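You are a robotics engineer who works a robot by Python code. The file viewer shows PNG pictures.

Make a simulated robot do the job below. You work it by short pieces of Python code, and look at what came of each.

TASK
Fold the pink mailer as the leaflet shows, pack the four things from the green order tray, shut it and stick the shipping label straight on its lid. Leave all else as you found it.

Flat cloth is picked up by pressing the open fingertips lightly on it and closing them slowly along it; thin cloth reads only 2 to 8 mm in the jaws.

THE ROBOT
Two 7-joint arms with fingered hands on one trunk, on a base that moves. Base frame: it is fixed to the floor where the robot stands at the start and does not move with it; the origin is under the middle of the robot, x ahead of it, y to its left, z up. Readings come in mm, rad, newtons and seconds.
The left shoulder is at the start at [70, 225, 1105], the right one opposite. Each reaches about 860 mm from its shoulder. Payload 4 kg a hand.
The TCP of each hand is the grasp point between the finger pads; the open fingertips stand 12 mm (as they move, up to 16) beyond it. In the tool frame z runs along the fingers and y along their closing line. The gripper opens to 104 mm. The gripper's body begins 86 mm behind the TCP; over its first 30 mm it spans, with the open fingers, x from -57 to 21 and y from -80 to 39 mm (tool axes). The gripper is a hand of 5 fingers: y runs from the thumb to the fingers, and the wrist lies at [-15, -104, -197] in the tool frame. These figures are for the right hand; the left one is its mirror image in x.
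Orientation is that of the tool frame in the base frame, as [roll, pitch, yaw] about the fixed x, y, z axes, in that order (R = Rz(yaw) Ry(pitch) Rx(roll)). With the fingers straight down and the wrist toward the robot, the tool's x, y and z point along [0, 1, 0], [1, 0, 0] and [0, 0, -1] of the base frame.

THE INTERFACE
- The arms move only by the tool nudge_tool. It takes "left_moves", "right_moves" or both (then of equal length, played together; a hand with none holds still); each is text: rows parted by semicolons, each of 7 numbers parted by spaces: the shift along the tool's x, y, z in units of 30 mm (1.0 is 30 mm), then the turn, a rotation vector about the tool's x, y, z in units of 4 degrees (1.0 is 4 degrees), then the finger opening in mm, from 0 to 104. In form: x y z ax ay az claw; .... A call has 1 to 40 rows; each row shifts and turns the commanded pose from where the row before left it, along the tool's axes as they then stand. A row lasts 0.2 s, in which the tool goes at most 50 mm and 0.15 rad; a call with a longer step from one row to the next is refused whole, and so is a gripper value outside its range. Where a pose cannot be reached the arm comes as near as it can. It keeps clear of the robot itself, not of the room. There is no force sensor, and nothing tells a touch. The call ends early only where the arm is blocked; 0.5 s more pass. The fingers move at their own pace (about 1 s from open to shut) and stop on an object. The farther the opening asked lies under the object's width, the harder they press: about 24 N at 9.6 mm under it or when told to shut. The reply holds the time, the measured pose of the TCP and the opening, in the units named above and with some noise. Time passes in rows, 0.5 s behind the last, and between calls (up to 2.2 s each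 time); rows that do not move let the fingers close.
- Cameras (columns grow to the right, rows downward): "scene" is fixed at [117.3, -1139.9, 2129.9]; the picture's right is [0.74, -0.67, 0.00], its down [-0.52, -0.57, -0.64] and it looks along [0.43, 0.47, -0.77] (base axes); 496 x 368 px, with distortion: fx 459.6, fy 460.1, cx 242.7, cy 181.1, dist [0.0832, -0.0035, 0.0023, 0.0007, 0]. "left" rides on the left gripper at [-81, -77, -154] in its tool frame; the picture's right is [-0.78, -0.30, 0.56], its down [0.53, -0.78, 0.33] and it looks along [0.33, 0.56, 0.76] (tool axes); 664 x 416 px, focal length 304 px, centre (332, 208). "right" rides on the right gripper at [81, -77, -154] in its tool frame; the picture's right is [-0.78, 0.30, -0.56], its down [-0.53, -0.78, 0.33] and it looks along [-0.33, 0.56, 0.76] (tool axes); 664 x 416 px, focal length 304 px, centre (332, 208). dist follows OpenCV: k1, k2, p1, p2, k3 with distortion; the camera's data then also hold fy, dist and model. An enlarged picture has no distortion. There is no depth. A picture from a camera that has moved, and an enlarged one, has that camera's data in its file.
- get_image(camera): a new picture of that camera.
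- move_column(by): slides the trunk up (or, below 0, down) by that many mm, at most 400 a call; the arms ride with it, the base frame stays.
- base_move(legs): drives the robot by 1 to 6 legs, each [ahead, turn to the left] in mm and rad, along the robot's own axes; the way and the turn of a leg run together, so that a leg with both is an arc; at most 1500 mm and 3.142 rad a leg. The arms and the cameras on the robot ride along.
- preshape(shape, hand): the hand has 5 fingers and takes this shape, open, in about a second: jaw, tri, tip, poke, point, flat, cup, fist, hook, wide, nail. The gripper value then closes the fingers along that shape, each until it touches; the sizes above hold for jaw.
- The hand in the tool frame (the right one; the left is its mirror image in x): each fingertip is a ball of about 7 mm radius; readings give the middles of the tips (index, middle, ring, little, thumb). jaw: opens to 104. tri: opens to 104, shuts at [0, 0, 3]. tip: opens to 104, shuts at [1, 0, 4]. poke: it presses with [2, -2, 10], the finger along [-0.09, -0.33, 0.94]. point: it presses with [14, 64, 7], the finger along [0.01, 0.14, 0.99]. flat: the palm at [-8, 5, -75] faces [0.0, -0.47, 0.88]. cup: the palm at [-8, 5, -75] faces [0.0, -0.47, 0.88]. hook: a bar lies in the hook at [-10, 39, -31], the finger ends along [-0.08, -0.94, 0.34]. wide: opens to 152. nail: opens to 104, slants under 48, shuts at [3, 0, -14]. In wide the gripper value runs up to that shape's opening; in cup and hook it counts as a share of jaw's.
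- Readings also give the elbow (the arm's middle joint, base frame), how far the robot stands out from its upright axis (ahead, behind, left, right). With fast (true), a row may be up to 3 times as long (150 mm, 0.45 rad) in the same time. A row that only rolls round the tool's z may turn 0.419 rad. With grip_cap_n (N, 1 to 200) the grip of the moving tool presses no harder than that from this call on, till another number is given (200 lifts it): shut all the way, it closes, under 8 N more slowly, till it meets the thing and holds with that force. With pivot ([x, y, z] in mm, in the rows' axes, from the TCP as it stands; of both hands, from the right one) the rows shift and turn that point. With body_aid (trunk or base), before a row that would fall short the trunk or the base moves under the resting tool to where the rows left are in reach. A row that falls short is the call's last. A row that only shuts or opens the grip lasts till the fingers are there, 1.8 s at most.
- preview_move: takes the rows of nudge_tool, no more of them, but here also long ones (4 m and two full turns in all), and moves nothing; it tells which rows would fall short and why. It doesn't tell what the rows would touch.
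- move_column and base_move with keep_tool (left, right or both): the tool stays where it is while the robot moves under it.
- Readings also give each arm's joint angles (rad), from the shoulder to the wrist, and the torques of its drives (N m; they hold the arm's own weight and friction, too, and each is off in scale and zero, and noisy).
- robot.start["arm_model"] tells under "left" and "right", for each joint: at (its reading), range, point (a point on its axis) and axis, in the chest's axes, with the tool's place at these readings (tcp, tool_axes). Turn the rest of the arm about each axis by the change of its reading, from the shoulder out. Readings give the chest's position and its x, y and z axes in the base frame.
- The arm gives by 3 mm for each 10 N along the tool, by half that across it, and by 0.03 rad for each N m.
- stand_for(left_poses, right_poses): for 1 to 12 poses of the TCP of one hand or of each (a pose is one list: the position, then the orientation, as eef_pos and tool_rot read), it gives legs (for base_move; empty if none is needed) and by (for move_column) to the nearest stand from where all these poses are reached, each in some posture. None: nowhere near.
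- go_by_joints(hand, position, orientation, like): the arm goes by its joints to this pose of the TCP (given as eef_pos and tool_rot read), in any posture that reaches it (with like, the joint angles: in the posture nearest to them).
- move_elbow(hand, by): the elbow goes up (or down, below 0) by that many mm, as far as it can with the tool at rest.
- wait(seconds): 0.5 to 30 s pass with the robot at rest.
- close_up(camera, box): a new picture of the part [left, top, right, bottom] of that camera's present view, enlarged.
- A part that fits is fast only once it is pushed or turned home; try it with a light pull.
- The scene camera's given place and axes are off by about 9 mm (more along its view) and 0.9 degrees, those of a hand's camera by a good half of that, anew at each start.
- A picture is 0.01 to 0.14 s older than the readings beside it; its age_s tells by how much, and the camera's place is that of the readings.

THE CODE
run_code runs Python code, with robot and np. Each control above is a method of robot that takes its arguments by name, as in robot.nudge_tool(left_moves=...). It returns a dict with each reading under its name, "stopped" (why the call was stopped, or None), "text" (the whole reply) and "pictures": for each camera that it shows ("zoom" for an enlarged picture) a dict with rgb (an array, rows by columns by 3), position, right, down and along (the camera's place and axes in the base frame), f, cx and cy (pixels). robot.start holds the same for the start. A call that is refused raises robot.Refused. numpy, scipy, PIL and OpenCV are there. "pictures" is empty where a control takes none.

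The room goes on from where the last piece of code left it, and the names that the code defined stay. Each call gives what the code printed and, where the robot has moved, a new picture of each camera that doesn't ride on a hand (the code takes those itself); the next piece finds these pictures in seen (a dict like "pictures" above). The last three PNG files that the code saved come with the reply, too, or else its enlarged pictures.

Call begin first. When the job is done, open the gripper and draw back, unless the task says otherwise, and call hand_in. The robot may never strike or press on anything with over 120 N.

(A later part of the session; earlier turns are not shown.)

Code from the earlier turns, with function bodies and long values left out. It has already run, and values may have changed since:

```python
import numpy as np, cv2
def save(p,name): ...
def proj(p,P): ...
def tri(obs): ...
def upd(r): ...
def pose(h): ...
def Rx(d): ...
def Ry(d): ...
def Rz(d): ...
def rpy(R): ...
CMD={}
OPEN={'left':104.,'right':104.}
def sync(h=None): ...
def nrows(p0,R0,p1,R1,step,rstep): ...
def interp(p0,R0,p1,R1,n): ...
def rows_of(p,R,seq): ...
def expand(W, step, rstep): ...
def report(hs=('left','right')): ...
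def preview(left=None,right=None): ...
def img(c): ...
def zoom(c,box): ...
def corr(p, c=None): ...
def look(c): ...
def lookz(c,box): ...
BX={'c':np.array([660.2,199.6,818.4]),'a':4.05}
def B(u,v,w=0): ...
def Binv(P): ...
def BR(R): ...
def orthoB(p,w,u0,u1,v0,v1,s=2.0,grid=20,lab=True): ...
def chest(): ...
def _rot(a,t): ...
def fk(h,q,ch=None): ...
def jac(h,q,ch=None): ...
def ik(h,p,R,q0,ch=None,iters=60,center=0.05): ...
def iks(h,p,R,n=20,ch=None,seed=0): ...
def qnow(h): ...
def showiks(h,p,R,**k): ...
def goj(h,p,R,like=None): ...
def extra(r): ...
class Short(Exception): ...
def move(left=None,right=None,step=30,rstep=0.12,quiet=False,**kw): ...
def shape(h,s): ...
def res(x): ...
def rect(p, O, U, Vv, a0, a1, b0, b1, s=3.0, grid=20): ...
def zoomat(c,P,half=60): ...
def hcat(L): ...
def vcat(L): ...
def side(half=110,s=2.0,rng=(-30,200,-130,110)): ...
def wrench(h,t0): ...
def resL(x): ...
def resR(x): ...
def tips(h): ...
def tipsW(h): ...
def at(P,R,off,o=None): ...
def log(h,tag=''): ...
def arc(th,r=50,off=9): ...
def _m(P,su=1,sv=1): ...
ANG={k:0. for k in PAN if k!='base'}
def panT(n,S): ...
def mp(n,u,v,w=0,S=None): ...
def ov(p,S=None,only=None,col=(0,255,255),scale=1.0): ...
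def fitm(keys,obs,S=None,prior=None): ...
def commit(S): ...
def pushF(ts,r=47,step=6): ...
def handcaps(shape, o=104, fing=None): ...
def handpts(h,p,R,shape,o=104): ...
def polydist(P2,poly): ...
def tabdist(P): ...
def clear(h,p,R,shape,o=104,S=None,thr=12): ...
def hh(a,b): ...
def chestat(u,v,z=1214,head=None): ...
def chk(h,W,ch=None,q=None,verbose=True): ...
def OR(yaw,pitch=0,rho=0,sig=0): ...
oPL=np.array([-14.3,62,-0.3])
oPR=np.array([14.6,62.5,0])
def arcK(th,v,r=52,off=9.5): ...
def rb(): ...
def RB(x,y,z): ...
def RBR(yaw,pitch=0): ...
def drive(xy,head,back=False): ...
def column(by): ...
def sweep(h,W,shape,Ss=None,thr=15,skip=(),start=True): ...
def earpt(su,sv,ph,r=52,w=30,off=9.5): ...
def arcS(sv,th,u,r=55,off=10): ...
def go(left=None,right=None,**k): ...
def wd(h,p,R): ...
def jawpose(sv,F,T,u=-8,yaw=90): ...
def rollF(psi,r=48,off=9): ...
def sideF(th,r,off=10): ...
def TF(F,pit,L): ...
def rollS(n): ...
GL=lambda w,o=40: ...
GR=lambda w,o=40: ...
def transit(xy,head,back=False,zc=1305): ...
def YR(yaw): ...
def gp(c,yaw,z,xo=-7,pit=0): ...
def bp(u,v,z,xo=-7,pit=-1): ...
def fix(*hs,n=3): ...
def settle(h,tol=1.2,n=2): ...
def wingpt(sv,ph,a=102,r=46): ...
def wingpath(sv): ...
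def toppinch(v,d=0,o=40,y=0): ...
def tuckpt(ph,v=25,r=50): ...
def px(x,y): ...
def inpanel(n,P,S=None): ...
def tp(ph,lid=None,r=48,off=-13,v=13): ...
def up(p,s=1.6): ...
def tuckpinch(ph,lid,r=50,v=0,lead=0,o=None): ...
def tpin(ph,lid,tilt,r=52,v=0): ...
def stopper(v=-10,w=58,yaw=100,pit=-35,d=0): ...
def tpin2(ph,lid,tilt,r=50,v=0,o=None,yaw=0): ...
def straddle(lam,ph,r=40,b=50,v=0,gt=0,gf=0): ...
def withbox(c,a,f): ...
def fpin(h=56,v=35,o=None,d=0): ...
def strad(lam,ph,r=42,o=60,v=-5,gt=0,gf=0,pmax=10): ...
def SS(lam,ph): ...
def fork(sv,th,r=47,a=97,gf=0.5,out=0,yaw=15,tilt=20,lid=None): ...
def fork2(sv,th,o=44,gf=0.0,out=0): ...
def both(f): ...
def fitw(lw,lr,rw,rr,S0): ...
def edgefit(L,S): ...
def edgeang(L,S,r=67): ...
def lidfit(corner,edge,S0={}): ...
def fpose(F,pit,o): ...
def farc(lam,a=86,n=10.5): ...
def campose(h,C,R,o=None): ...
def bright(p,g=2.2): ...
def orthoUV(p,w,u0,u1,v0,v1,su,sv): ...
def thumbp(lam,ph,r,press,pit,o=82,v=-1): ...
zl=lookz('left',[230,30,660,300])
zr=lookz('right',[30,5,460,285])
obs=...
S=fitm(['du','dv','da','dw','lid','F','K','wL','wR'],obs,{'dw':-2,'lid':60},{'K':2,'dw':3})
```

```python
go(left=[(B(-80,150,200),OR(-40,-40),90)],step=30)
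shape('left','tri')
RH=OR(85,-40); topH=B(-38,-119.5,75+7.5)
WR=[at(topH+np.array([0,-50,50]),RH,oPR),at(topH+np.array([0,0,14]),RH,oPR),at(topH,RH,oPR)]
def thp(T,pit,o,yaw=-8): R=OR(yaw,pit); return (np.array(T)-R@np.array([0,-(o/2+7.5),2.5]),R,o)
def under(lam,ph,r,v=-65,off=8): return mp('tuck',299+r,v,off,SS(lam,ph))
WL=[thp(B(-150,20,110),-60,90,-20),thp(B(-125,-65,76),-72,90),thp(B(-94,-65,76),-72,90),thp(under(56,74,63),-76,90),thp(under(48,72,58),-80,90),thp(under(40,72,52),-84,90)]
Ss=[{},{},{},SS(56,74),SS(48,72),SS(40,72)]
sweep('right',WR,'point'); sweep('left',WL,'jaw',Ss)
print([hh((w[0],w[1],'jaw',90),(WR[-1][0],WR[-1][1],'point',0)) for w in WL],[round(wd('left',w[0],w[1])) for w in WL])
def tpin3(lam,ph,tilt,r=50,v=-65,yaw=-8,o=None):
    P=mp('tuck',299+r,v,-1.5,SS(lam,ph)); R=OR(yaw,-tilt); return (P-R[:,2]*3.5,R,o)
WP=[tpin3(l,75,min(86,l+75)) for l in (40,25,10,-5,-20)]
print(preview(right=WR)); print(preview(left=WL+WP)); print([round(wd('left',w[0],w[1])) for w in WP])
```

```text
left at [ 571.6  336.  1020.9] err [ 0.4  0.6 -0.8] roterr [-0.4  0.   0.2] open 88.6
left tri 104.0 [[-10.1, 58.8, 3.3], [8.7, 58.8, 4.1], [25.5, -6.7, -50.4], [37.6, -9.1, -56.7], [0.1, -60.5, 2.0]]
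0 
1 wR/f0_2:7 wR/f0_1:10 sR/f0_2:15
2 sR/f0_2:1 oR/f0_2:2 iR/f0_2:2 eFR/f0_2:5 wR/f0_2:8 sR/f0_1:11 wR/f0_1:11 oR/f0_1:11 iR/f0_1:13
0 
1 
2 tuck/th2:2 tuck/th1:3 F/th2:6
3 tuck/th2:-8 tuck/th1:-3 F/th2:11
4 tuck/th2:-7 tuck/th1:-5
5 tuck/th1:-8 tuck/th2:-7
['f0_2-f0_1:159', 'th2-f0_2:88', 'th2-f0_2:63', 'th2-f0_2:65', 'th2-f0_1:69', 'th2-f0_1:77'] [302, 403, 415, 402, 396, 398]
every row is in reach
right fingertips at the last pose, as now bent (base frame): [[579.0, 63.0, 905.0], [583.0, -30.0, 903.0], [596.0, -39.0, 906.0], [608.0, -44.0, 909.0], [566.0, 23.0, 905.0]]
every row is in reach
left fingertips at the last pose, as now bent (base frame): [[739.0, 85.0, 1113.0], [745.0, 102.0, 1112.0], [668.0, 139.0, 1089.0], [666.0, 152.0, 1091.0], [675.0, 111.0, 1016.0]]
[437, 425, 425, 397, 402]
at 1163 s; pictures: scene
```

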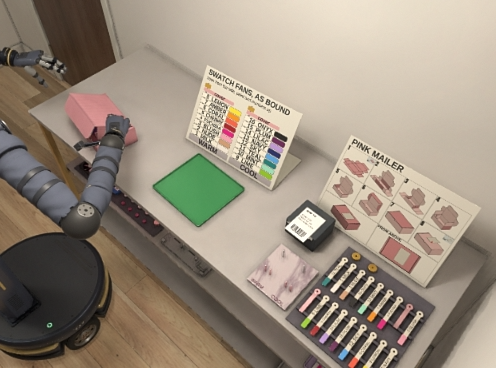

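```python
move(right=WR[:2],step=20); settle('right'); log('right')
for dz in (3,0,-2,-4):
    move(right=[at(topH+np.array([0,0,dz]),RH,oPR)],step=4,quiet=True); log('right',str(dz)); print(inpanel('base',tipsW('right')[0]))
move(left=WL[:2],step=20); settle('left')
pl=look('left'); im=ov(pl,{'dw':-2},scale=1.6); save(im,'a.png'); save(ov(look('right'),{'dw':-2},scale=1.6),'b.png'); print(inpanel('base',tipsW('left')[4]))
```

```text
right at [582.8  12.9 879.6] err [-0.4  0.   1.6] roterr [ 0.1  0.  -0.1] open 0.0
settled right [0.1 1.1 0.1]
 right err [0.1 1.1 0.1] rot [ 0.1 -0.  -0.2] tq [5.79, 11.36, 4.52, 4.68, 0.74, 0.07, 0.0] open 0.0
3 right err [-1.3  0.9  1. ] rot [ 0.1 -0.  -0.1] tq [5.26, 10.35, 4.33, 4.58, 0.77, -0.09, -0.1] open 0.0
[ -38.7 -118.2   86.6]
0 right err [-0.8 -0.2  1.2] rot [ 0.  -0.  -0.3] tq [5.49, 10.11, 4.33, 4.44, 0.79, -0.09, -0.1] open 0.0
[ -37.9 -119.1   83.7]
-2 right err [ 0.1 -0.3  0.3] rot [ 0.  -0.  -0.3] tq [5.83, 10.19, 4.51, 4.55, 0.81, -0.09, -0.12] open 0.0
[ -37.  -119.1   80.8]
-4 right err [ 0.8 -1.2  0.1] rot [ 0.3 -0.1 -0.2] tq [5.17, 10.02, 4.08, 4.17, 0.66, -0.1, -0.15] open 0.0
[ -35.8 -119.5   80.6]
left at [512.5 123.5 948.5] err [-0.4 -0.6  0.1] roterr [-0.3  0.1  0.1] open 87.7
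settled left [-0.6 -0.6  0.3]
[-125.5  -66.2   75.7]
at 1175 s; pictures: scene, a.png, b.png
```

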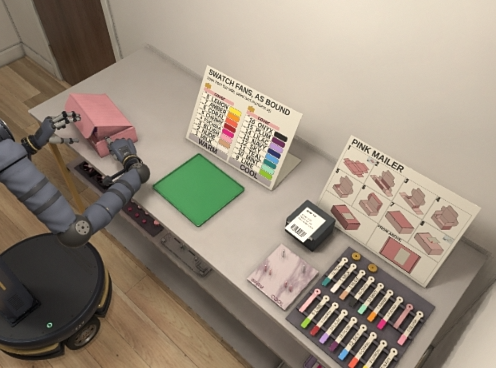

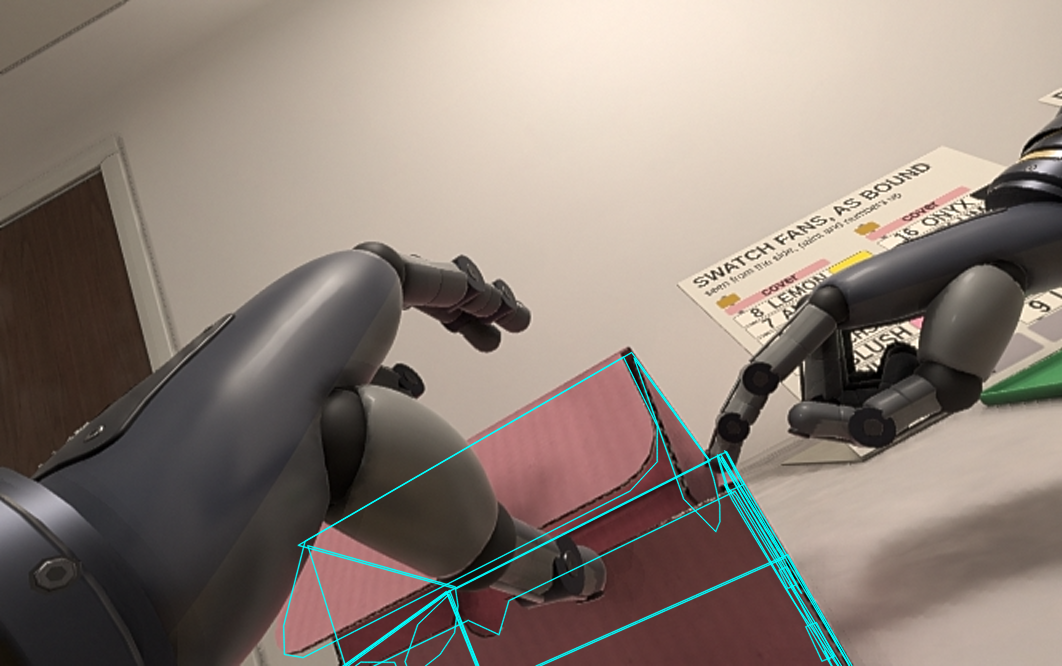

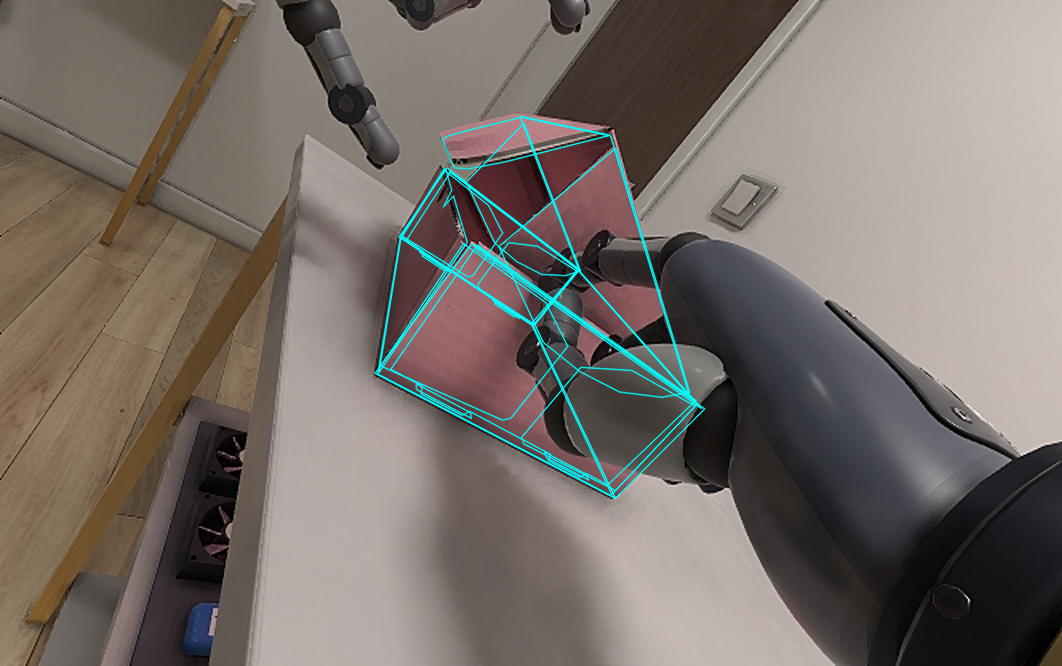

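```python
move(right=[at(topH+np.array([0,0,-7.5]),RH,oPR)],step=2,quiet=True); log('right'); print(inpanel('base',tipsW('right')[0]))
move(left=WL[2:3],step=5); log('left')
move(left=WL[3:],step=5,rstep=0.04); log('left'); log('right')
S1={**SS(38,70),'dw':-2}
save(ov(look('left'),S1,scale=1.6),'a.png'); save(ov(look('right'),S1,scale=1.6),'b.png'); save(lookz('scene',[45,60,145,155]),'c.png')
```

```text
right err [-1.5 -0.4  3.1] rot [ 0.5 -0.1 -0.2] tq [3.77, 10.34, 3.33, 3.64, 0.0, -0.04, -0.26] open 0.0
[ -38.6 -120.4   80.9]
left at [544.8 119.9 949.7] err [ 1.1 -0.3  1.3] roterr [-0.3  0.1  0.1] open 87.7
 left err [ 1.1 -0.3  1.3] rot [-0.3  0.1  0.1] tq [0.03, -4.27, -1.72, 9.58, -0.25, 0.92, 0.08] open 87.7
left at [ 562.9  120.8 1033.3] err [0.8 1.4 0.3] roterr [-0.5 -0.1  0.1] open 89.0
 left err [0.8 1.4 0.3] rot [-0.5 -0.1  0.1] tq [2.38, -5.0, -0.71, 9.58, -0.23, 0.92, 0.22] open 89.0
 right err [-0.5 -0.9  3.3] rot [ 0.8 -0.1 -0.3] tq [4.0, 11.13, 2.83, 3.06, -0.32, 0.12, -0.21] open 95.7
at 1182 s; pictures: scene, a.png, b.png, c.png
```

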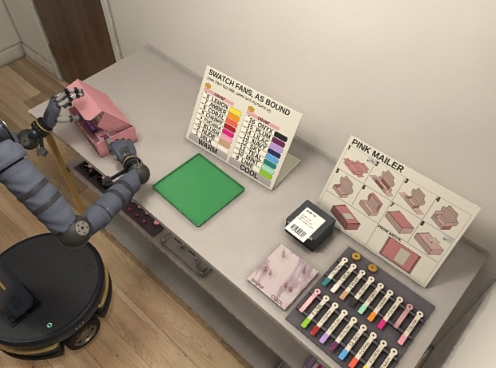

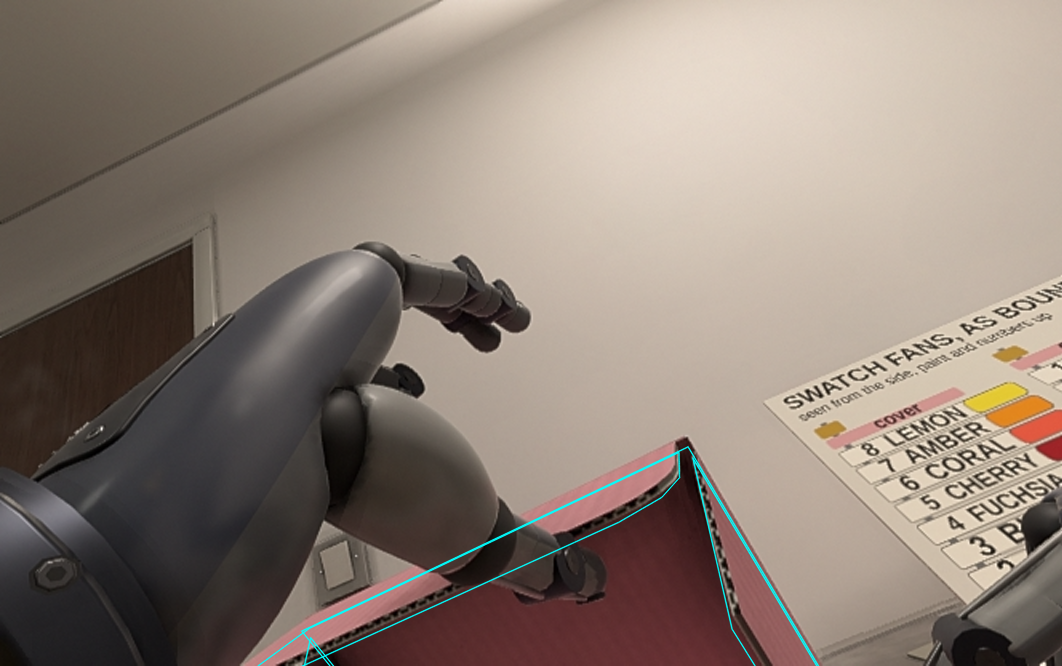

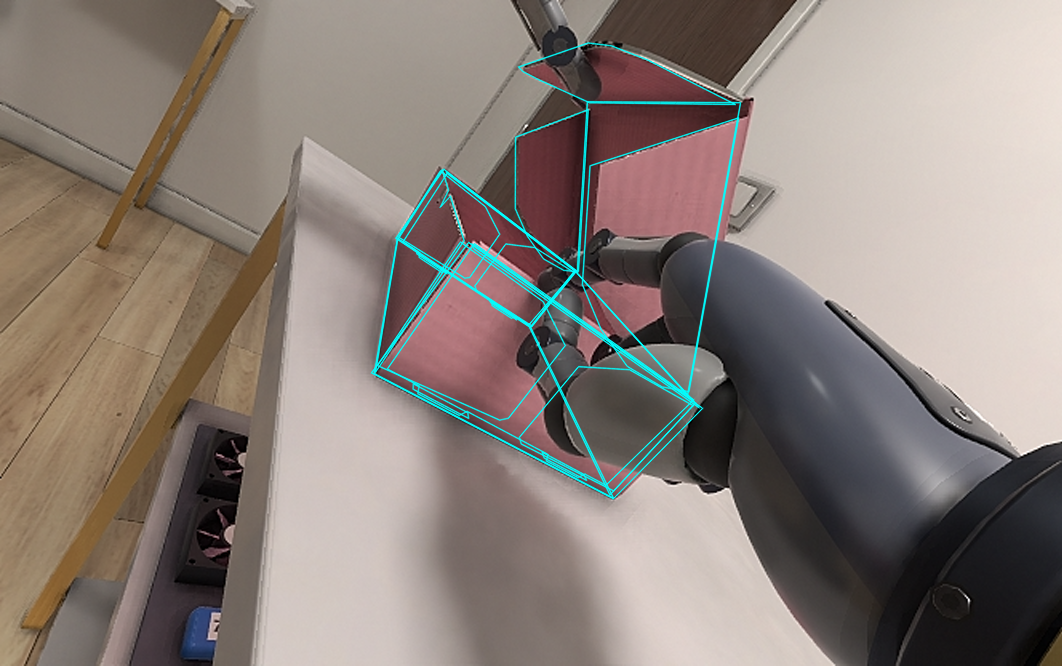

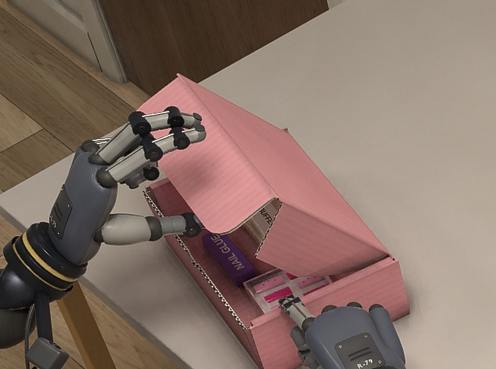

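```python
go(left=[thp(under(32,71,50),-85,90),thp(under(23,70,48),-86,90)],step=5,rstep=0.04); log('left')
T=under(23,70,48)
move(left=[thp(T,-86,o) for o in (80,70,60,50,42,34,26,18,10,3)],step=20,quiet=True); move(left=[(None,None,0)],quiet=True); upd(robot.wait(seconds=0.5)); log('left'); print(tips('left').tolist())
S1={**SS(22,70),'dw':-2}
save(ov(look('left'),S1,scale=1.6),'a.png'); save(lookz('scene',[45,50,150,155]),'c.png')
```

```text
left at [ 595.5  116.2 1073.6] err [0.4 0.7 1.2] roterr [-0.2  0.2  0.1] open 89.0
 left err [0.4 0.7 1.2] rot [-0.2  0.2  0.1] tq [2.68, -5.92, -1.3, 10.01, -0.16, 0.9, 0.08] open 89.0
 left err [0.1 0.3 1.5] rot [-0.2  0.   0.1] tq [3.23, -4.78, -0.86, 8.36, -0.12, 0.52, 0.17] open 6.3
[[-6.4, 9.3, 2.8], [9.4, 8.3, 3.4], [24.9, -4.2, -65.4], [37.6, -5.2, -71.4], [-0.8, -4.2, 0.1]]
at 1189 s; pictures: scene, a.png, c.png
```

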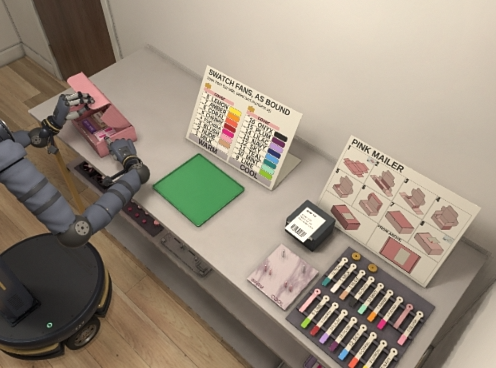

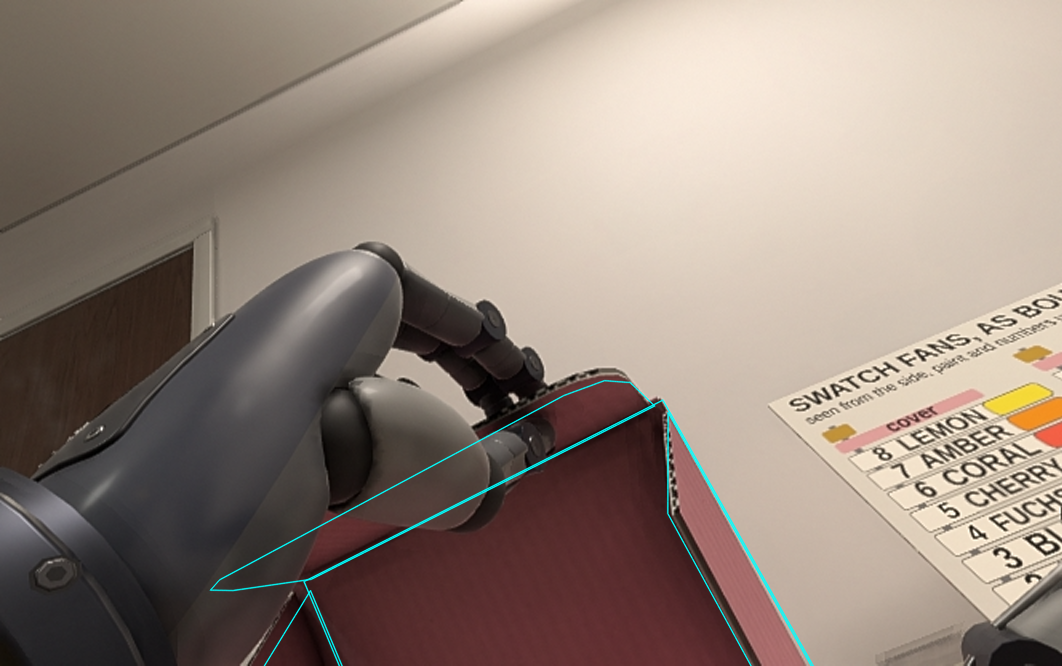

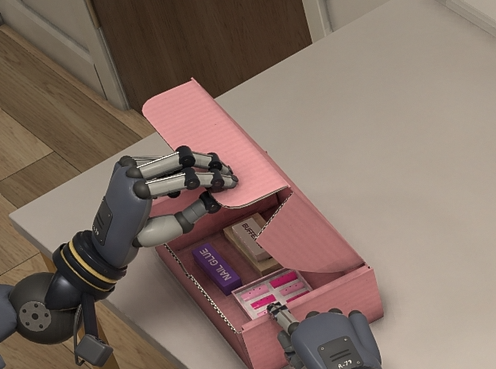

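```python
WP=[tpin3(l,72,min(86,l+72),r=48,yaw=-4) for l in (15,5,-5,-14,-22)]
print(Binv(CMD['left'][0]),Binv(WP[0][0]))
go(left=WP,step=6,rstep=0.05); log('left'); log('right')
S1={**SS(-22,72),'dw':-2}
save(ov(look('right'),S1,scale=1.6),'b.png'); save(lookz('scene',[45,45,160,155]),'c.png')
```

```text
[-31.7 -64.7 207.3] [-14.1 -64.8 219.7]
left at [ 716.7  100.4 1066.8] err [ 1.1 -0.2  1. ] roterr [-0.4  0.1 -0.2] open 5.2
 left err [ 1.1 -0.2  1. ] rot [-0.4  0.1 -0.2] tq [12.62, -3.96, 4.42, 7.5, -0.68, -0.39, 0.04] open 5.2
 right err [-0.3 -1.2  3.2] rot [ 0.8 -0.1 -0.3] tq [3.87, 11.09, 2.9, 3.14, -0.15, -0.04, -0.28] open 96.2
at 1196 s; pictures: scene, b.png, c.png
```

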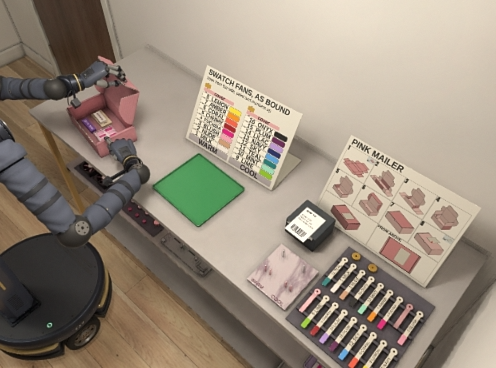

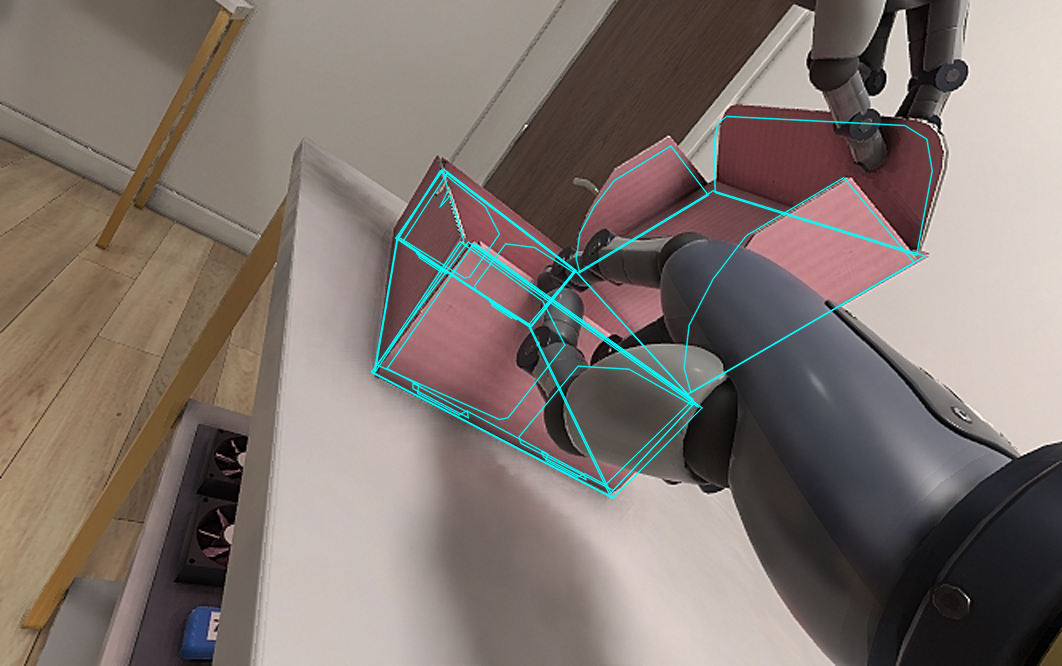

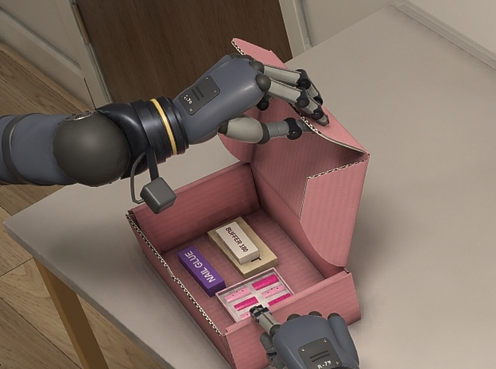

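```python
go(left=[tpin3(l,ph,min(86,l+ph),r=48,yaw=-3) for l,ph in ((-12,75),(-2,77),(8,78))],step=6,rstep=0.05); log('left')
move(left=[(None,None,o) for o in (6,12,20,30,44)],quiet=True); 
move(left=[(CMD['left'][0]-CMD['left'][1][:,2]*60,None,44)],step=8)
move(right=[WR[1],WR[0]],step=8)
ANG.update(lid=8,tuck=78)
go(left=[(B(-80,90,290),OR(-30,-50),44),(B(-45,215,280),OR(-62,-18),44)],right=[None,(B(-10,-220,200),OR(60,-25),0)],step=25)
zl=lookz('left',[230,30,660,300]); zr=lookz('right',[60,5,490,285])
save(up(zl),'a.png'); save(up(zr),'b.png')
```

```text
left at [ 628.9  114.2 1046.4] err [1.5 2.5 0.6] roterr [-0.4  0.1  0. ] open 5.6
 left err [1.5 2.5 0.6] rot [-0.4  0.1  0. ] tq [8.84, -2.83, 2.8, 7.78, -0.68, 0.13, 0.27] open 5.6
left at [ 569.   124.7 1051.5] err [0.5 2.4 1.5] roterr [-0.4  0.3  0.1] open 42.3
right at [583.  -38.8 915.5] err [-0.2 -1.7  1.5] roterr [ 0.2 -0.1 -0.3] open 0.0
left at [ 614.   396.7 1102.2] err [-0.   1.2  0.5] roterr [-0.5 -0.2  0.1] open 42.4
right at [ 592.3  -42.1 1022.9] err [-1.9 -1.6  1.2] roterr [-0.  -0.2  0.1] open 0.0
at 1211 s; pictures: scene, a.png, b.png
```

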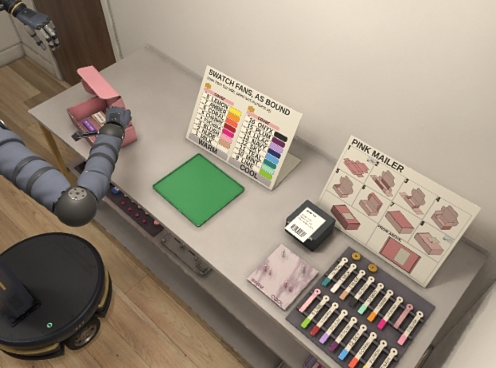

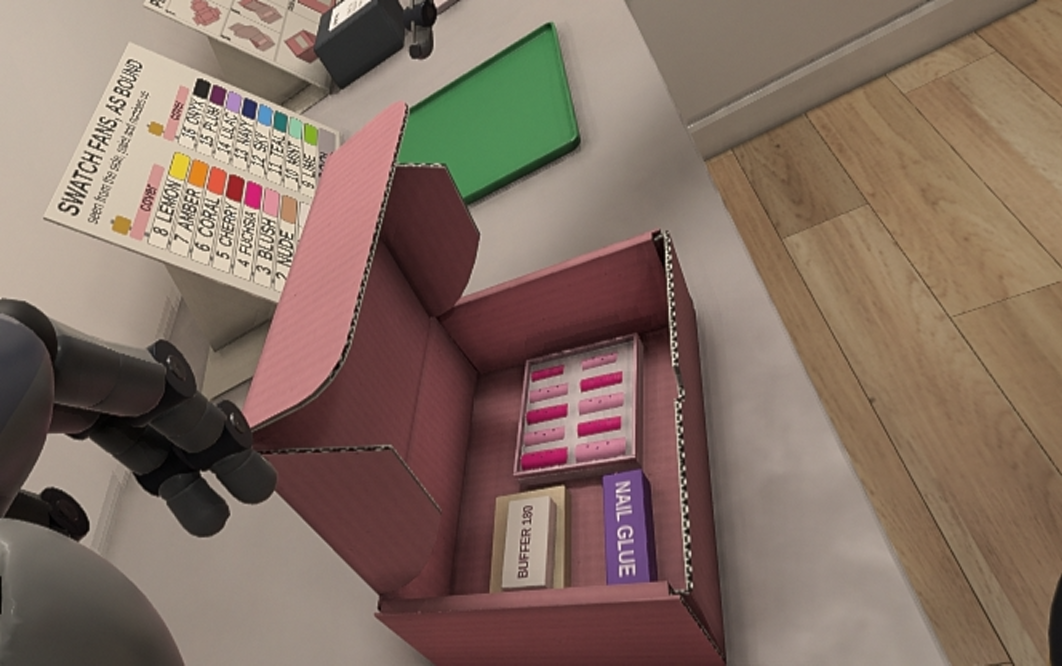

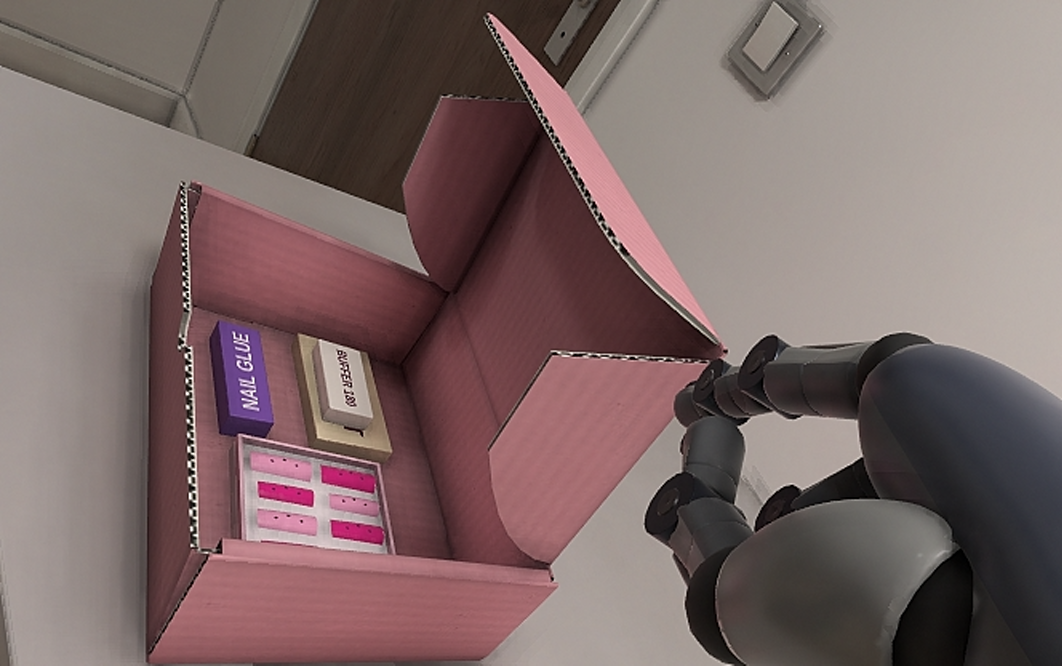

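```python
obs=[(zl,'base',(76,-112.5,0),px(478,374)),(zl,'F',(-149.5,-118,-1.5),px(665,233)),(zl,'F',(-149.5,118,-1.5),px(689,590)),
 (zl,'wL',(272,173.5,-1.5),px(392,448)),(zl,'wL',(215,173.5,-1.5),px(440,511)),(zl,'wR',(272,-173.5,0),px(445,167)),(zl,'wR',(215,-173.5,0),px(478,233)),(zl,'lid',(150,-109.5,0),px(432,318)),(zl,'oL',(78,196,-3),px(375,614)),
 (zr,'base',(76,112.5,0),px(402,364)),(zr,'F',(-149.5,118,-1.5),px(184,184)),(zr,'F',(-149.5,-118,-1.5),px(195,548)),(zr,'wL',(272,173.5,0),px(442,98)),(zr,'wL',(215,173.5,0),px(404,187)),(zr,'wR',(272,-173.5,-1.5),px(552,353)),(zr,'wR',(215,-173.5,-1.5),px(489,451)),(zr,'lid',(299,-109.5,-1.5),px(726,350)),(zr,'oR',(78,-196,-3),px(557,586)),(zr,'base',(-78,-123,-2),px(149,657)),(zr,'lid',(150,109.5,0),px(454,294))]
S=fitm(['du','dv','da','dw','lid','wL','wR','F','K'],obs,{'dw':-2},{'K':2,'dw':3})
S['tuck']=edgeang([(zl,px(403,125)),(zl,px(348,335)),(zr,px(500,40)),(zr,px(615,240))],{**S,'tuck':70})
commit(S); print(BX,ANG)
shape('left','point'); OPEN['left']=0.
def wpush(sv,th,r=53,a=95,gap=0,back=0,yaw=12,pit=-55):
    n='wL' if sv>0 else 'wR'; P=mp(n,150+a,sv*(109.5+r),7.5+gap,{n:th})+Rz(BX['a'])@np.array([-back,0,back*0.15])
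    return at(P,OR(-sv*yaw,pit),oPL if sv>0 else oPR)
WW={}
for h,sv in (('left',1),('right',-1)):
    n='wL' if sv>0 else 'wR'; t0=ANG[n]
    WW[h]=[at(B(-70,sv*160,215),OR(-sv*30,-45),oPL if sv>0 else oPR),wpush(sv,t0,gap=10,back=50),wpush(sv,t0,gap=10),wpush(sv,t0),wpush(sv,88),wpush(sv,76),wpush(sv,68)]
    sweep(h,WW[h],'point',[{},{},{},{},{n:88},{n:76},{n:68}],thr=12)
print([hh((a[0],a[1],'point',0),(b[0],b[1],'point',0)) for a,b in zip(WW['left'],WW['right'])])
print(preview(left=WW['left'],right=WW['right']))
```

```text
{'du': -4.7, 'dv': 1.9, 'da': 1.7, 'dw': -2.1, 'lid': 5.9, 'wL': 99.9, 'wR': 97.4, 'F': 87.9, 'K': 89.6} res mm [-0.5  2.1  0.8  0.1  0.4  0.5  0.2 -1.6  2.   0.6  0.2 -1.9  2.1  2.7 -0.8  1.7  0.4  1.1  1.7  1.9  0.7 -2.   1.2 -1.   1.8 -2.6  0.   0.3  1.3 -0.8 -0.
  0.5  0.1  0.   2.1 -0.4 -2.8  3.9  1.2  0.6]
tuck [73.2] [-0.6 -1.7  1.3  0.6]
{'c': array([627.3, 179. , 821.7]), 'a': -5.499999999999999} {'F': 87.9, 'K': 89.6, 'lid': 5.9, 'tuck': np.float64(73.22306760028503), 'eFL': 91.0, 'eKL': 90.0, 'wL': 99.9, 'oL': 90.0, 'sL': 90.0, 'iL': 90.0, 'eFR': 94.0, 'eKR': 90.0, 'wR': 97.4, 'oR': 89.0, 'sR': 90.0, 'iR': 90.0}
left point 0.0 [[-14.0, 67.6, -2.5], [10.0, -8.9, -51.7], [24.9, -10.8, -57.6], [36.5, -9.3, -61.2], [-18.8, 32.9, -25.9]]
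0 
1 
2 wL/f0_1:3 wL/f0_2:6 wL/f0_0:7
3 wL/f0_1:-6 wL/f0_2:-3 wL/f0_0:6
4 wL/f0_1:-3 wL/f0_2:-2 wL/f0_0:8
5 wL/f0_1:-1 wL/f0_2:-0 wL/f0_0:10
6 wL/f0_1:-0 wL/f0_2:0
0 
1 
2 wR/f0_1:3 wR/f0_2:7 wR/f0_0:8
3 wR/f0_1:-6 wR/f0_2:-3 wR/f0_0:7
4 wR/f0_1:-4 wR/f0_2:-2 wR/f0_0:8
5 wR/f0_1:-2 wR/f0_2:-1 wR/f0_0:11
6 wR/f0_1:-0 wR/f0_2:-0
['f0_2-f0_2:305', 'cam-cam:73', 'cam-cam:73', 'cam-cam:93', 'cam-cam:112', 'cam-cam:135', 'cam-cam:149']
right hand would fall short: row 1, 2 (row 1: joint 4 at its end (1 is at the shoulder); short by 45.0 mm and 0.279 rad; another posture of the arm reaches the last pose; with body_aid the robot looks for a place from which the rows are in reach)
left fingertips at the last pose, as now bent (base frame): [[657.0, 299.0, 988.0], [584.0, 347.0, 956.0], [582.0, 363.0, 957.0], [583.0, 376.0, 960.0], [619.0, 307.0, 975.0]]
right fingertips at the last pose, as now bent (base frame): [[632.0, 56.0, 985.0], [548.0, 22.0, 960.0], [543.0, 6.0, 961.0], [541.0, -6.0, 964.0], [591.0, 55.0, 974.0]]
at 1213 s; pictures: scene
```

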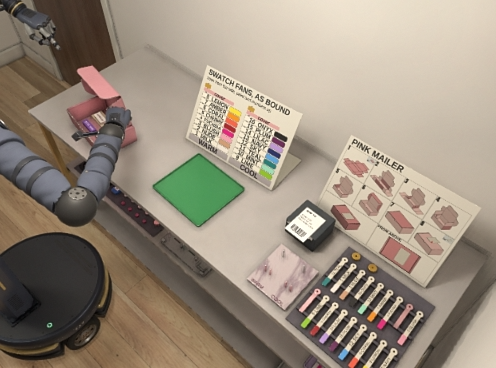

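```python
column(60)
def wpush(sv,th,r=54,a=92,gap=0,back=0,yaw=7,pit=-58):
    n='wL' if sv>0 else 'wR'; P=mp(n,150+a,sv*(109.5+r),8.5+gap,{n:th})+Rz(BX['a'])@np.array([-back,0,back*0.05])
    return at(P,OR(-sv*yaw,pit),oPL if sv>0 else oPR)
WW={}
for h,sv in (('left',1),('right',-1)):
    n='wL' if sv>0 else 'wR'; t0=ANG[n]
    WW[h]=[at(B(-25,sv*185,190),OR(-sv*35,-50),oPL if sv>0 else oPR),at(B(-45,sv*130,170),OR(-sv*15,-58),oPL if sv>0 else oPR),wpush(sv,t0,gap=10,back=45),wpush(sv,t0,gap=10),wpush(sv,t0),wpush(sv,88),wpush(sv,77),wpush(sv,68)]
    sweep(h,WW[h],'point',[{},{},{},{},{},{n:88},{n:77},{n:68}],thr=12); print([round(wd(h,w[0],w[1])) for w in WW[h]])
print([hh((a[0],a[1],'point',0),(b[0],b[1],'point',0)) for a,b in zip(WW['left'],WW['right'])])
print(preview(left=WW['left'],right=WW['right']))
```

```text
chest [135.9, 138.4, 1316.5]
0 
1 
2 
3 wL/f0_1:5 wL/f0_2:8 wL/f0_0:11
4 wL/f0_1:-3 wL/f0_2:-2 wL/f0_0:9
5 wL/f0_1:-1 wL/f0_2:-0 wL/f0_0:11
6 wL/f0_1:0 wL/f0_2:1
7 wL/f0_2:1 wL/f0_1:2
[442, 409, 413, 437, 436, 435, 436, 437]
0 
1 
2 
3 wR/f0_1:6 wR/f0_2:8
4 wR/f0_1:-3 wR/f0_2:-2 wR/f0_0:10
5 wR/f0_1:-1 wR/f0_2:-0 wR/f0_0:11
6 wR/f0_1:0 wR/f0_2:1
7 wR/f0_2:1 wR/f0_1:1
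[348, 379, 412, 427, 423, 420, 416, 414]
['f0_2-f0_2:355', 'cam-cam:190', 'cam-cam:29', 'cam-cam:29', 'cam-cam:49', 'cam-cam:69', 'cam-cam:90', 'cam-cam:107']
every row is in reach
left fingertips at the last pose, as now bent (base frame): [[653.0, 300.0, 981.0], [575.0, 341.0, 953.0], [572.0, 357.0, 953.0], [571.0, 370.0, 955.0], [613.0, 304.0, 969.0]]
right fingertips at the last pose, as now bent (base frame): [[632.0, 55.0, 981.0], [547.0, 28.0, 952.0], [541.0, 13.0, 952.0], [538.0, 1.0, 955.0], [592.0, 57.0, 968.0]]
at 1214 s; pictures: scene
```

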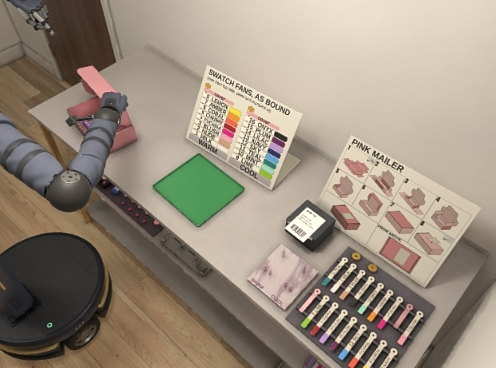

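```python
move(left=WW['left'][:4],right=WW['right'][:4],step=18); settle('left'); settle('right')
pl0=look('left'); pr0=look('right')
move(left=WW['left'][4:7],right=WW['right'][4:7],step=3); log('left'); log('right')
pl1=look('left'); pr1=look('right')
move(left=WW['left'][3:6][::-1],right=WW['right'][3:6][::-1],step=4)
pl=look('left'); pr=look('right')
save(vcat([hcat([ov(pl0,{'dw':-1}),ov(pr0,{'dw':-1})]),hcat([ov(pl1,{'dw':-1,'wL':77,'wR':77}),ov(pr1,{'dw':-1,'wL':77,'wR':77})])]),'c.png')
save(ov(pl,{'dw':-1,'wL':90,'wR':90},scale=1.6),'a.png'); save(ov(pr,{'dw':-1,'wL':90,'wR':90},scale=1.6),'b.png')
```

```text
left at [623.3 279.1 929.8] err [-2.   0.   1.8] roterr [ 0.1  0.1 -0. ] open 95.8
right at [604.2  77.8 928.3] err [-0.2 -1.   0.7] roterr [ 0.2 -0.1  0.2] open 0.0
settled left [ 0.6  0.5 -0.4]
settled right [ 0.9 -0.8  0.5]
left at [622.7 311.5 927.7] err [-0.9  0.7  0.2] roterr [ 0.1  0.  -0.2] open 0.2
right at [597.7  49.6 927.6] err [-0.3 -0.5  0.3] roterr [ 0.1 -0.   0.2] open 0.0
 left err [-0.9  0.7  0.2] rot [ 0.1  0.  -0.2] tq [2.23, -1.2, 0.41, 9.46, 0.39, -0.47, 0.07] open 0.2
 right err [-0.3 -0.5  0.3] rot [ 0.1 -0.   0.2] tq [1.24, 0.72, 0.95, 6.26, -0.56, 0.58, -0.05] open 0.0
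left at [625.8 280.6 928.1] err [0.5 1.5 0.1] roterr [0.1 0.1 0. ] open 96.1
right at [604.4  79.  927. ] err [ 0.   0.2 -0.6] roterr [ 0.1 -0.1  0.1] open 96.0
at 1231 s; pictures: scene, c.png, a.png, b.png
```

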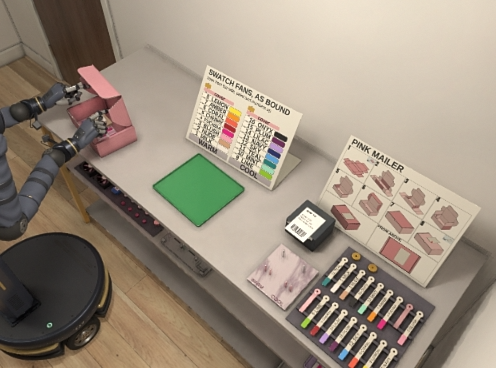

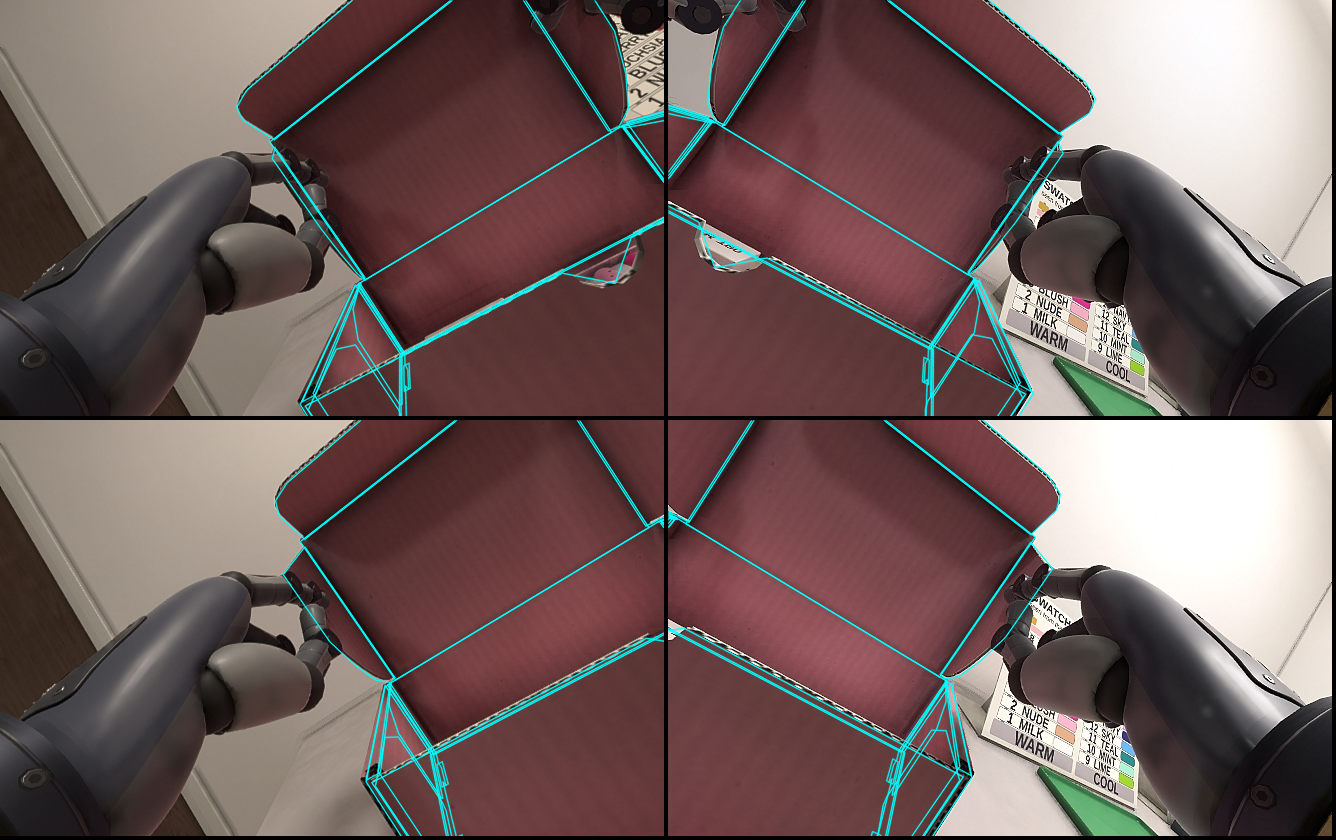

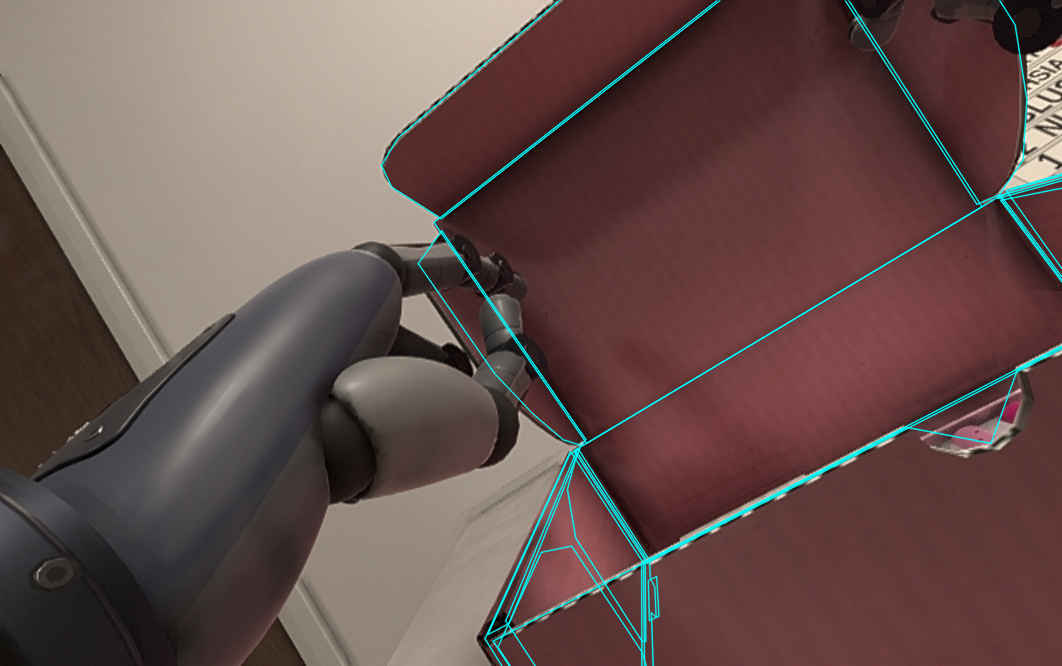

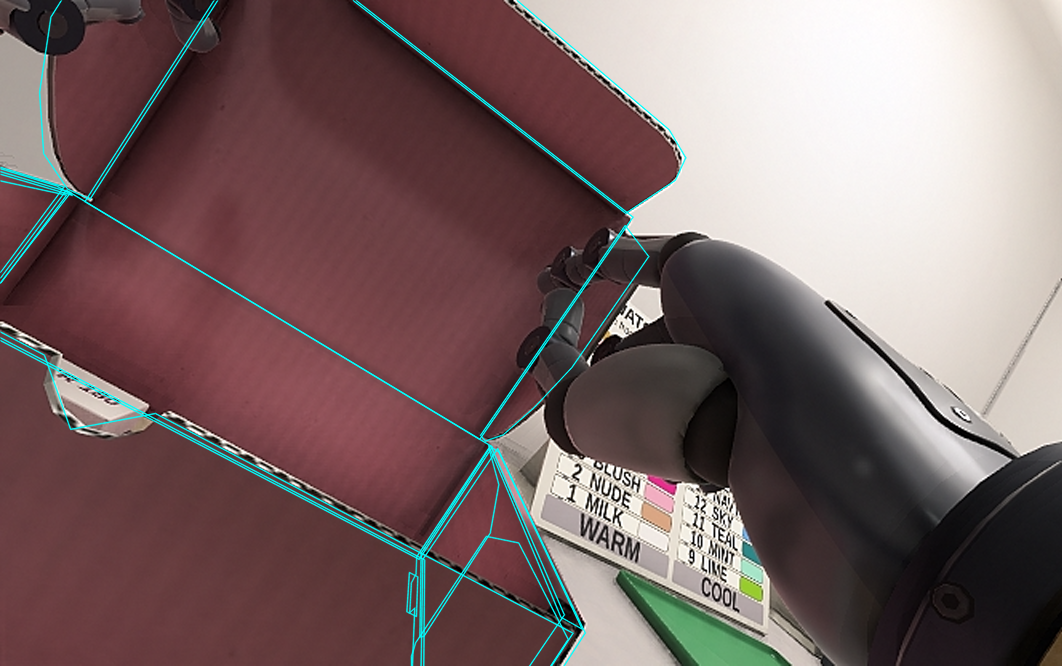

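```python
move(left=WW['left'][1:3][::-1],right=WW['right'][1:3][::-1],step=15)
wl=campose('left',B(-230,110,215),OR(-35,-45),0); wr=campose('right',B(-230,-110,215),OR(35,-45),0)
print(clear('left',wl[0],wl[1],'point',0),clear('right',wr[0],wr[1],'point',0),Binv(wl[0]),Binv(wr[0]),wd('left',*wl[:2]),wd('right',*wr[:2]))
print(preview(left=[wl],right=[wr]))
pl=look('left'); pr=look('right')
a=zoomat('left',mp('wL',225,140,0),70); b=zoomat('right',mp('wR',225,-140,0),70)
save(up(a),'a.png'); save(up(b),'b.png')
```

```text
left at [568.6 337.1 939.3] err [-0.8 -0.4  0.3] roterr [ 0.2  0.2 -0.1] open 96.1
right at [540.9  36.1 939.6] err [1.1 2.1 0.9] roterr [0.2 0.1 0.1] open 96.0
  [-49.7  82.7 160.6] [-49.7 -82.7 160.6] 368.91332009544396 321.123097740176
every row is in reach
left fingertips at the last pose, as now bent (base frame): [[609.0, 228.0, 1026.0], [558.0, 304.0, 1017.0], [562.0, 319.0, 1020.0], [568.0, 330.0, 1022.0], [576.0, 251.0, 1023.0]]
right fingertips at the last pose, as now bent (base frame): [[602.0, 136.0, 1026.0], [536.0, 71.0, 1018.0], [538.0, 55.0, 1020.0], [541.0, 43.0, 1023.0], [564.0, 119.0, 1023.0]]
at 1233 s; pictures: scene, a.png, b.png
```

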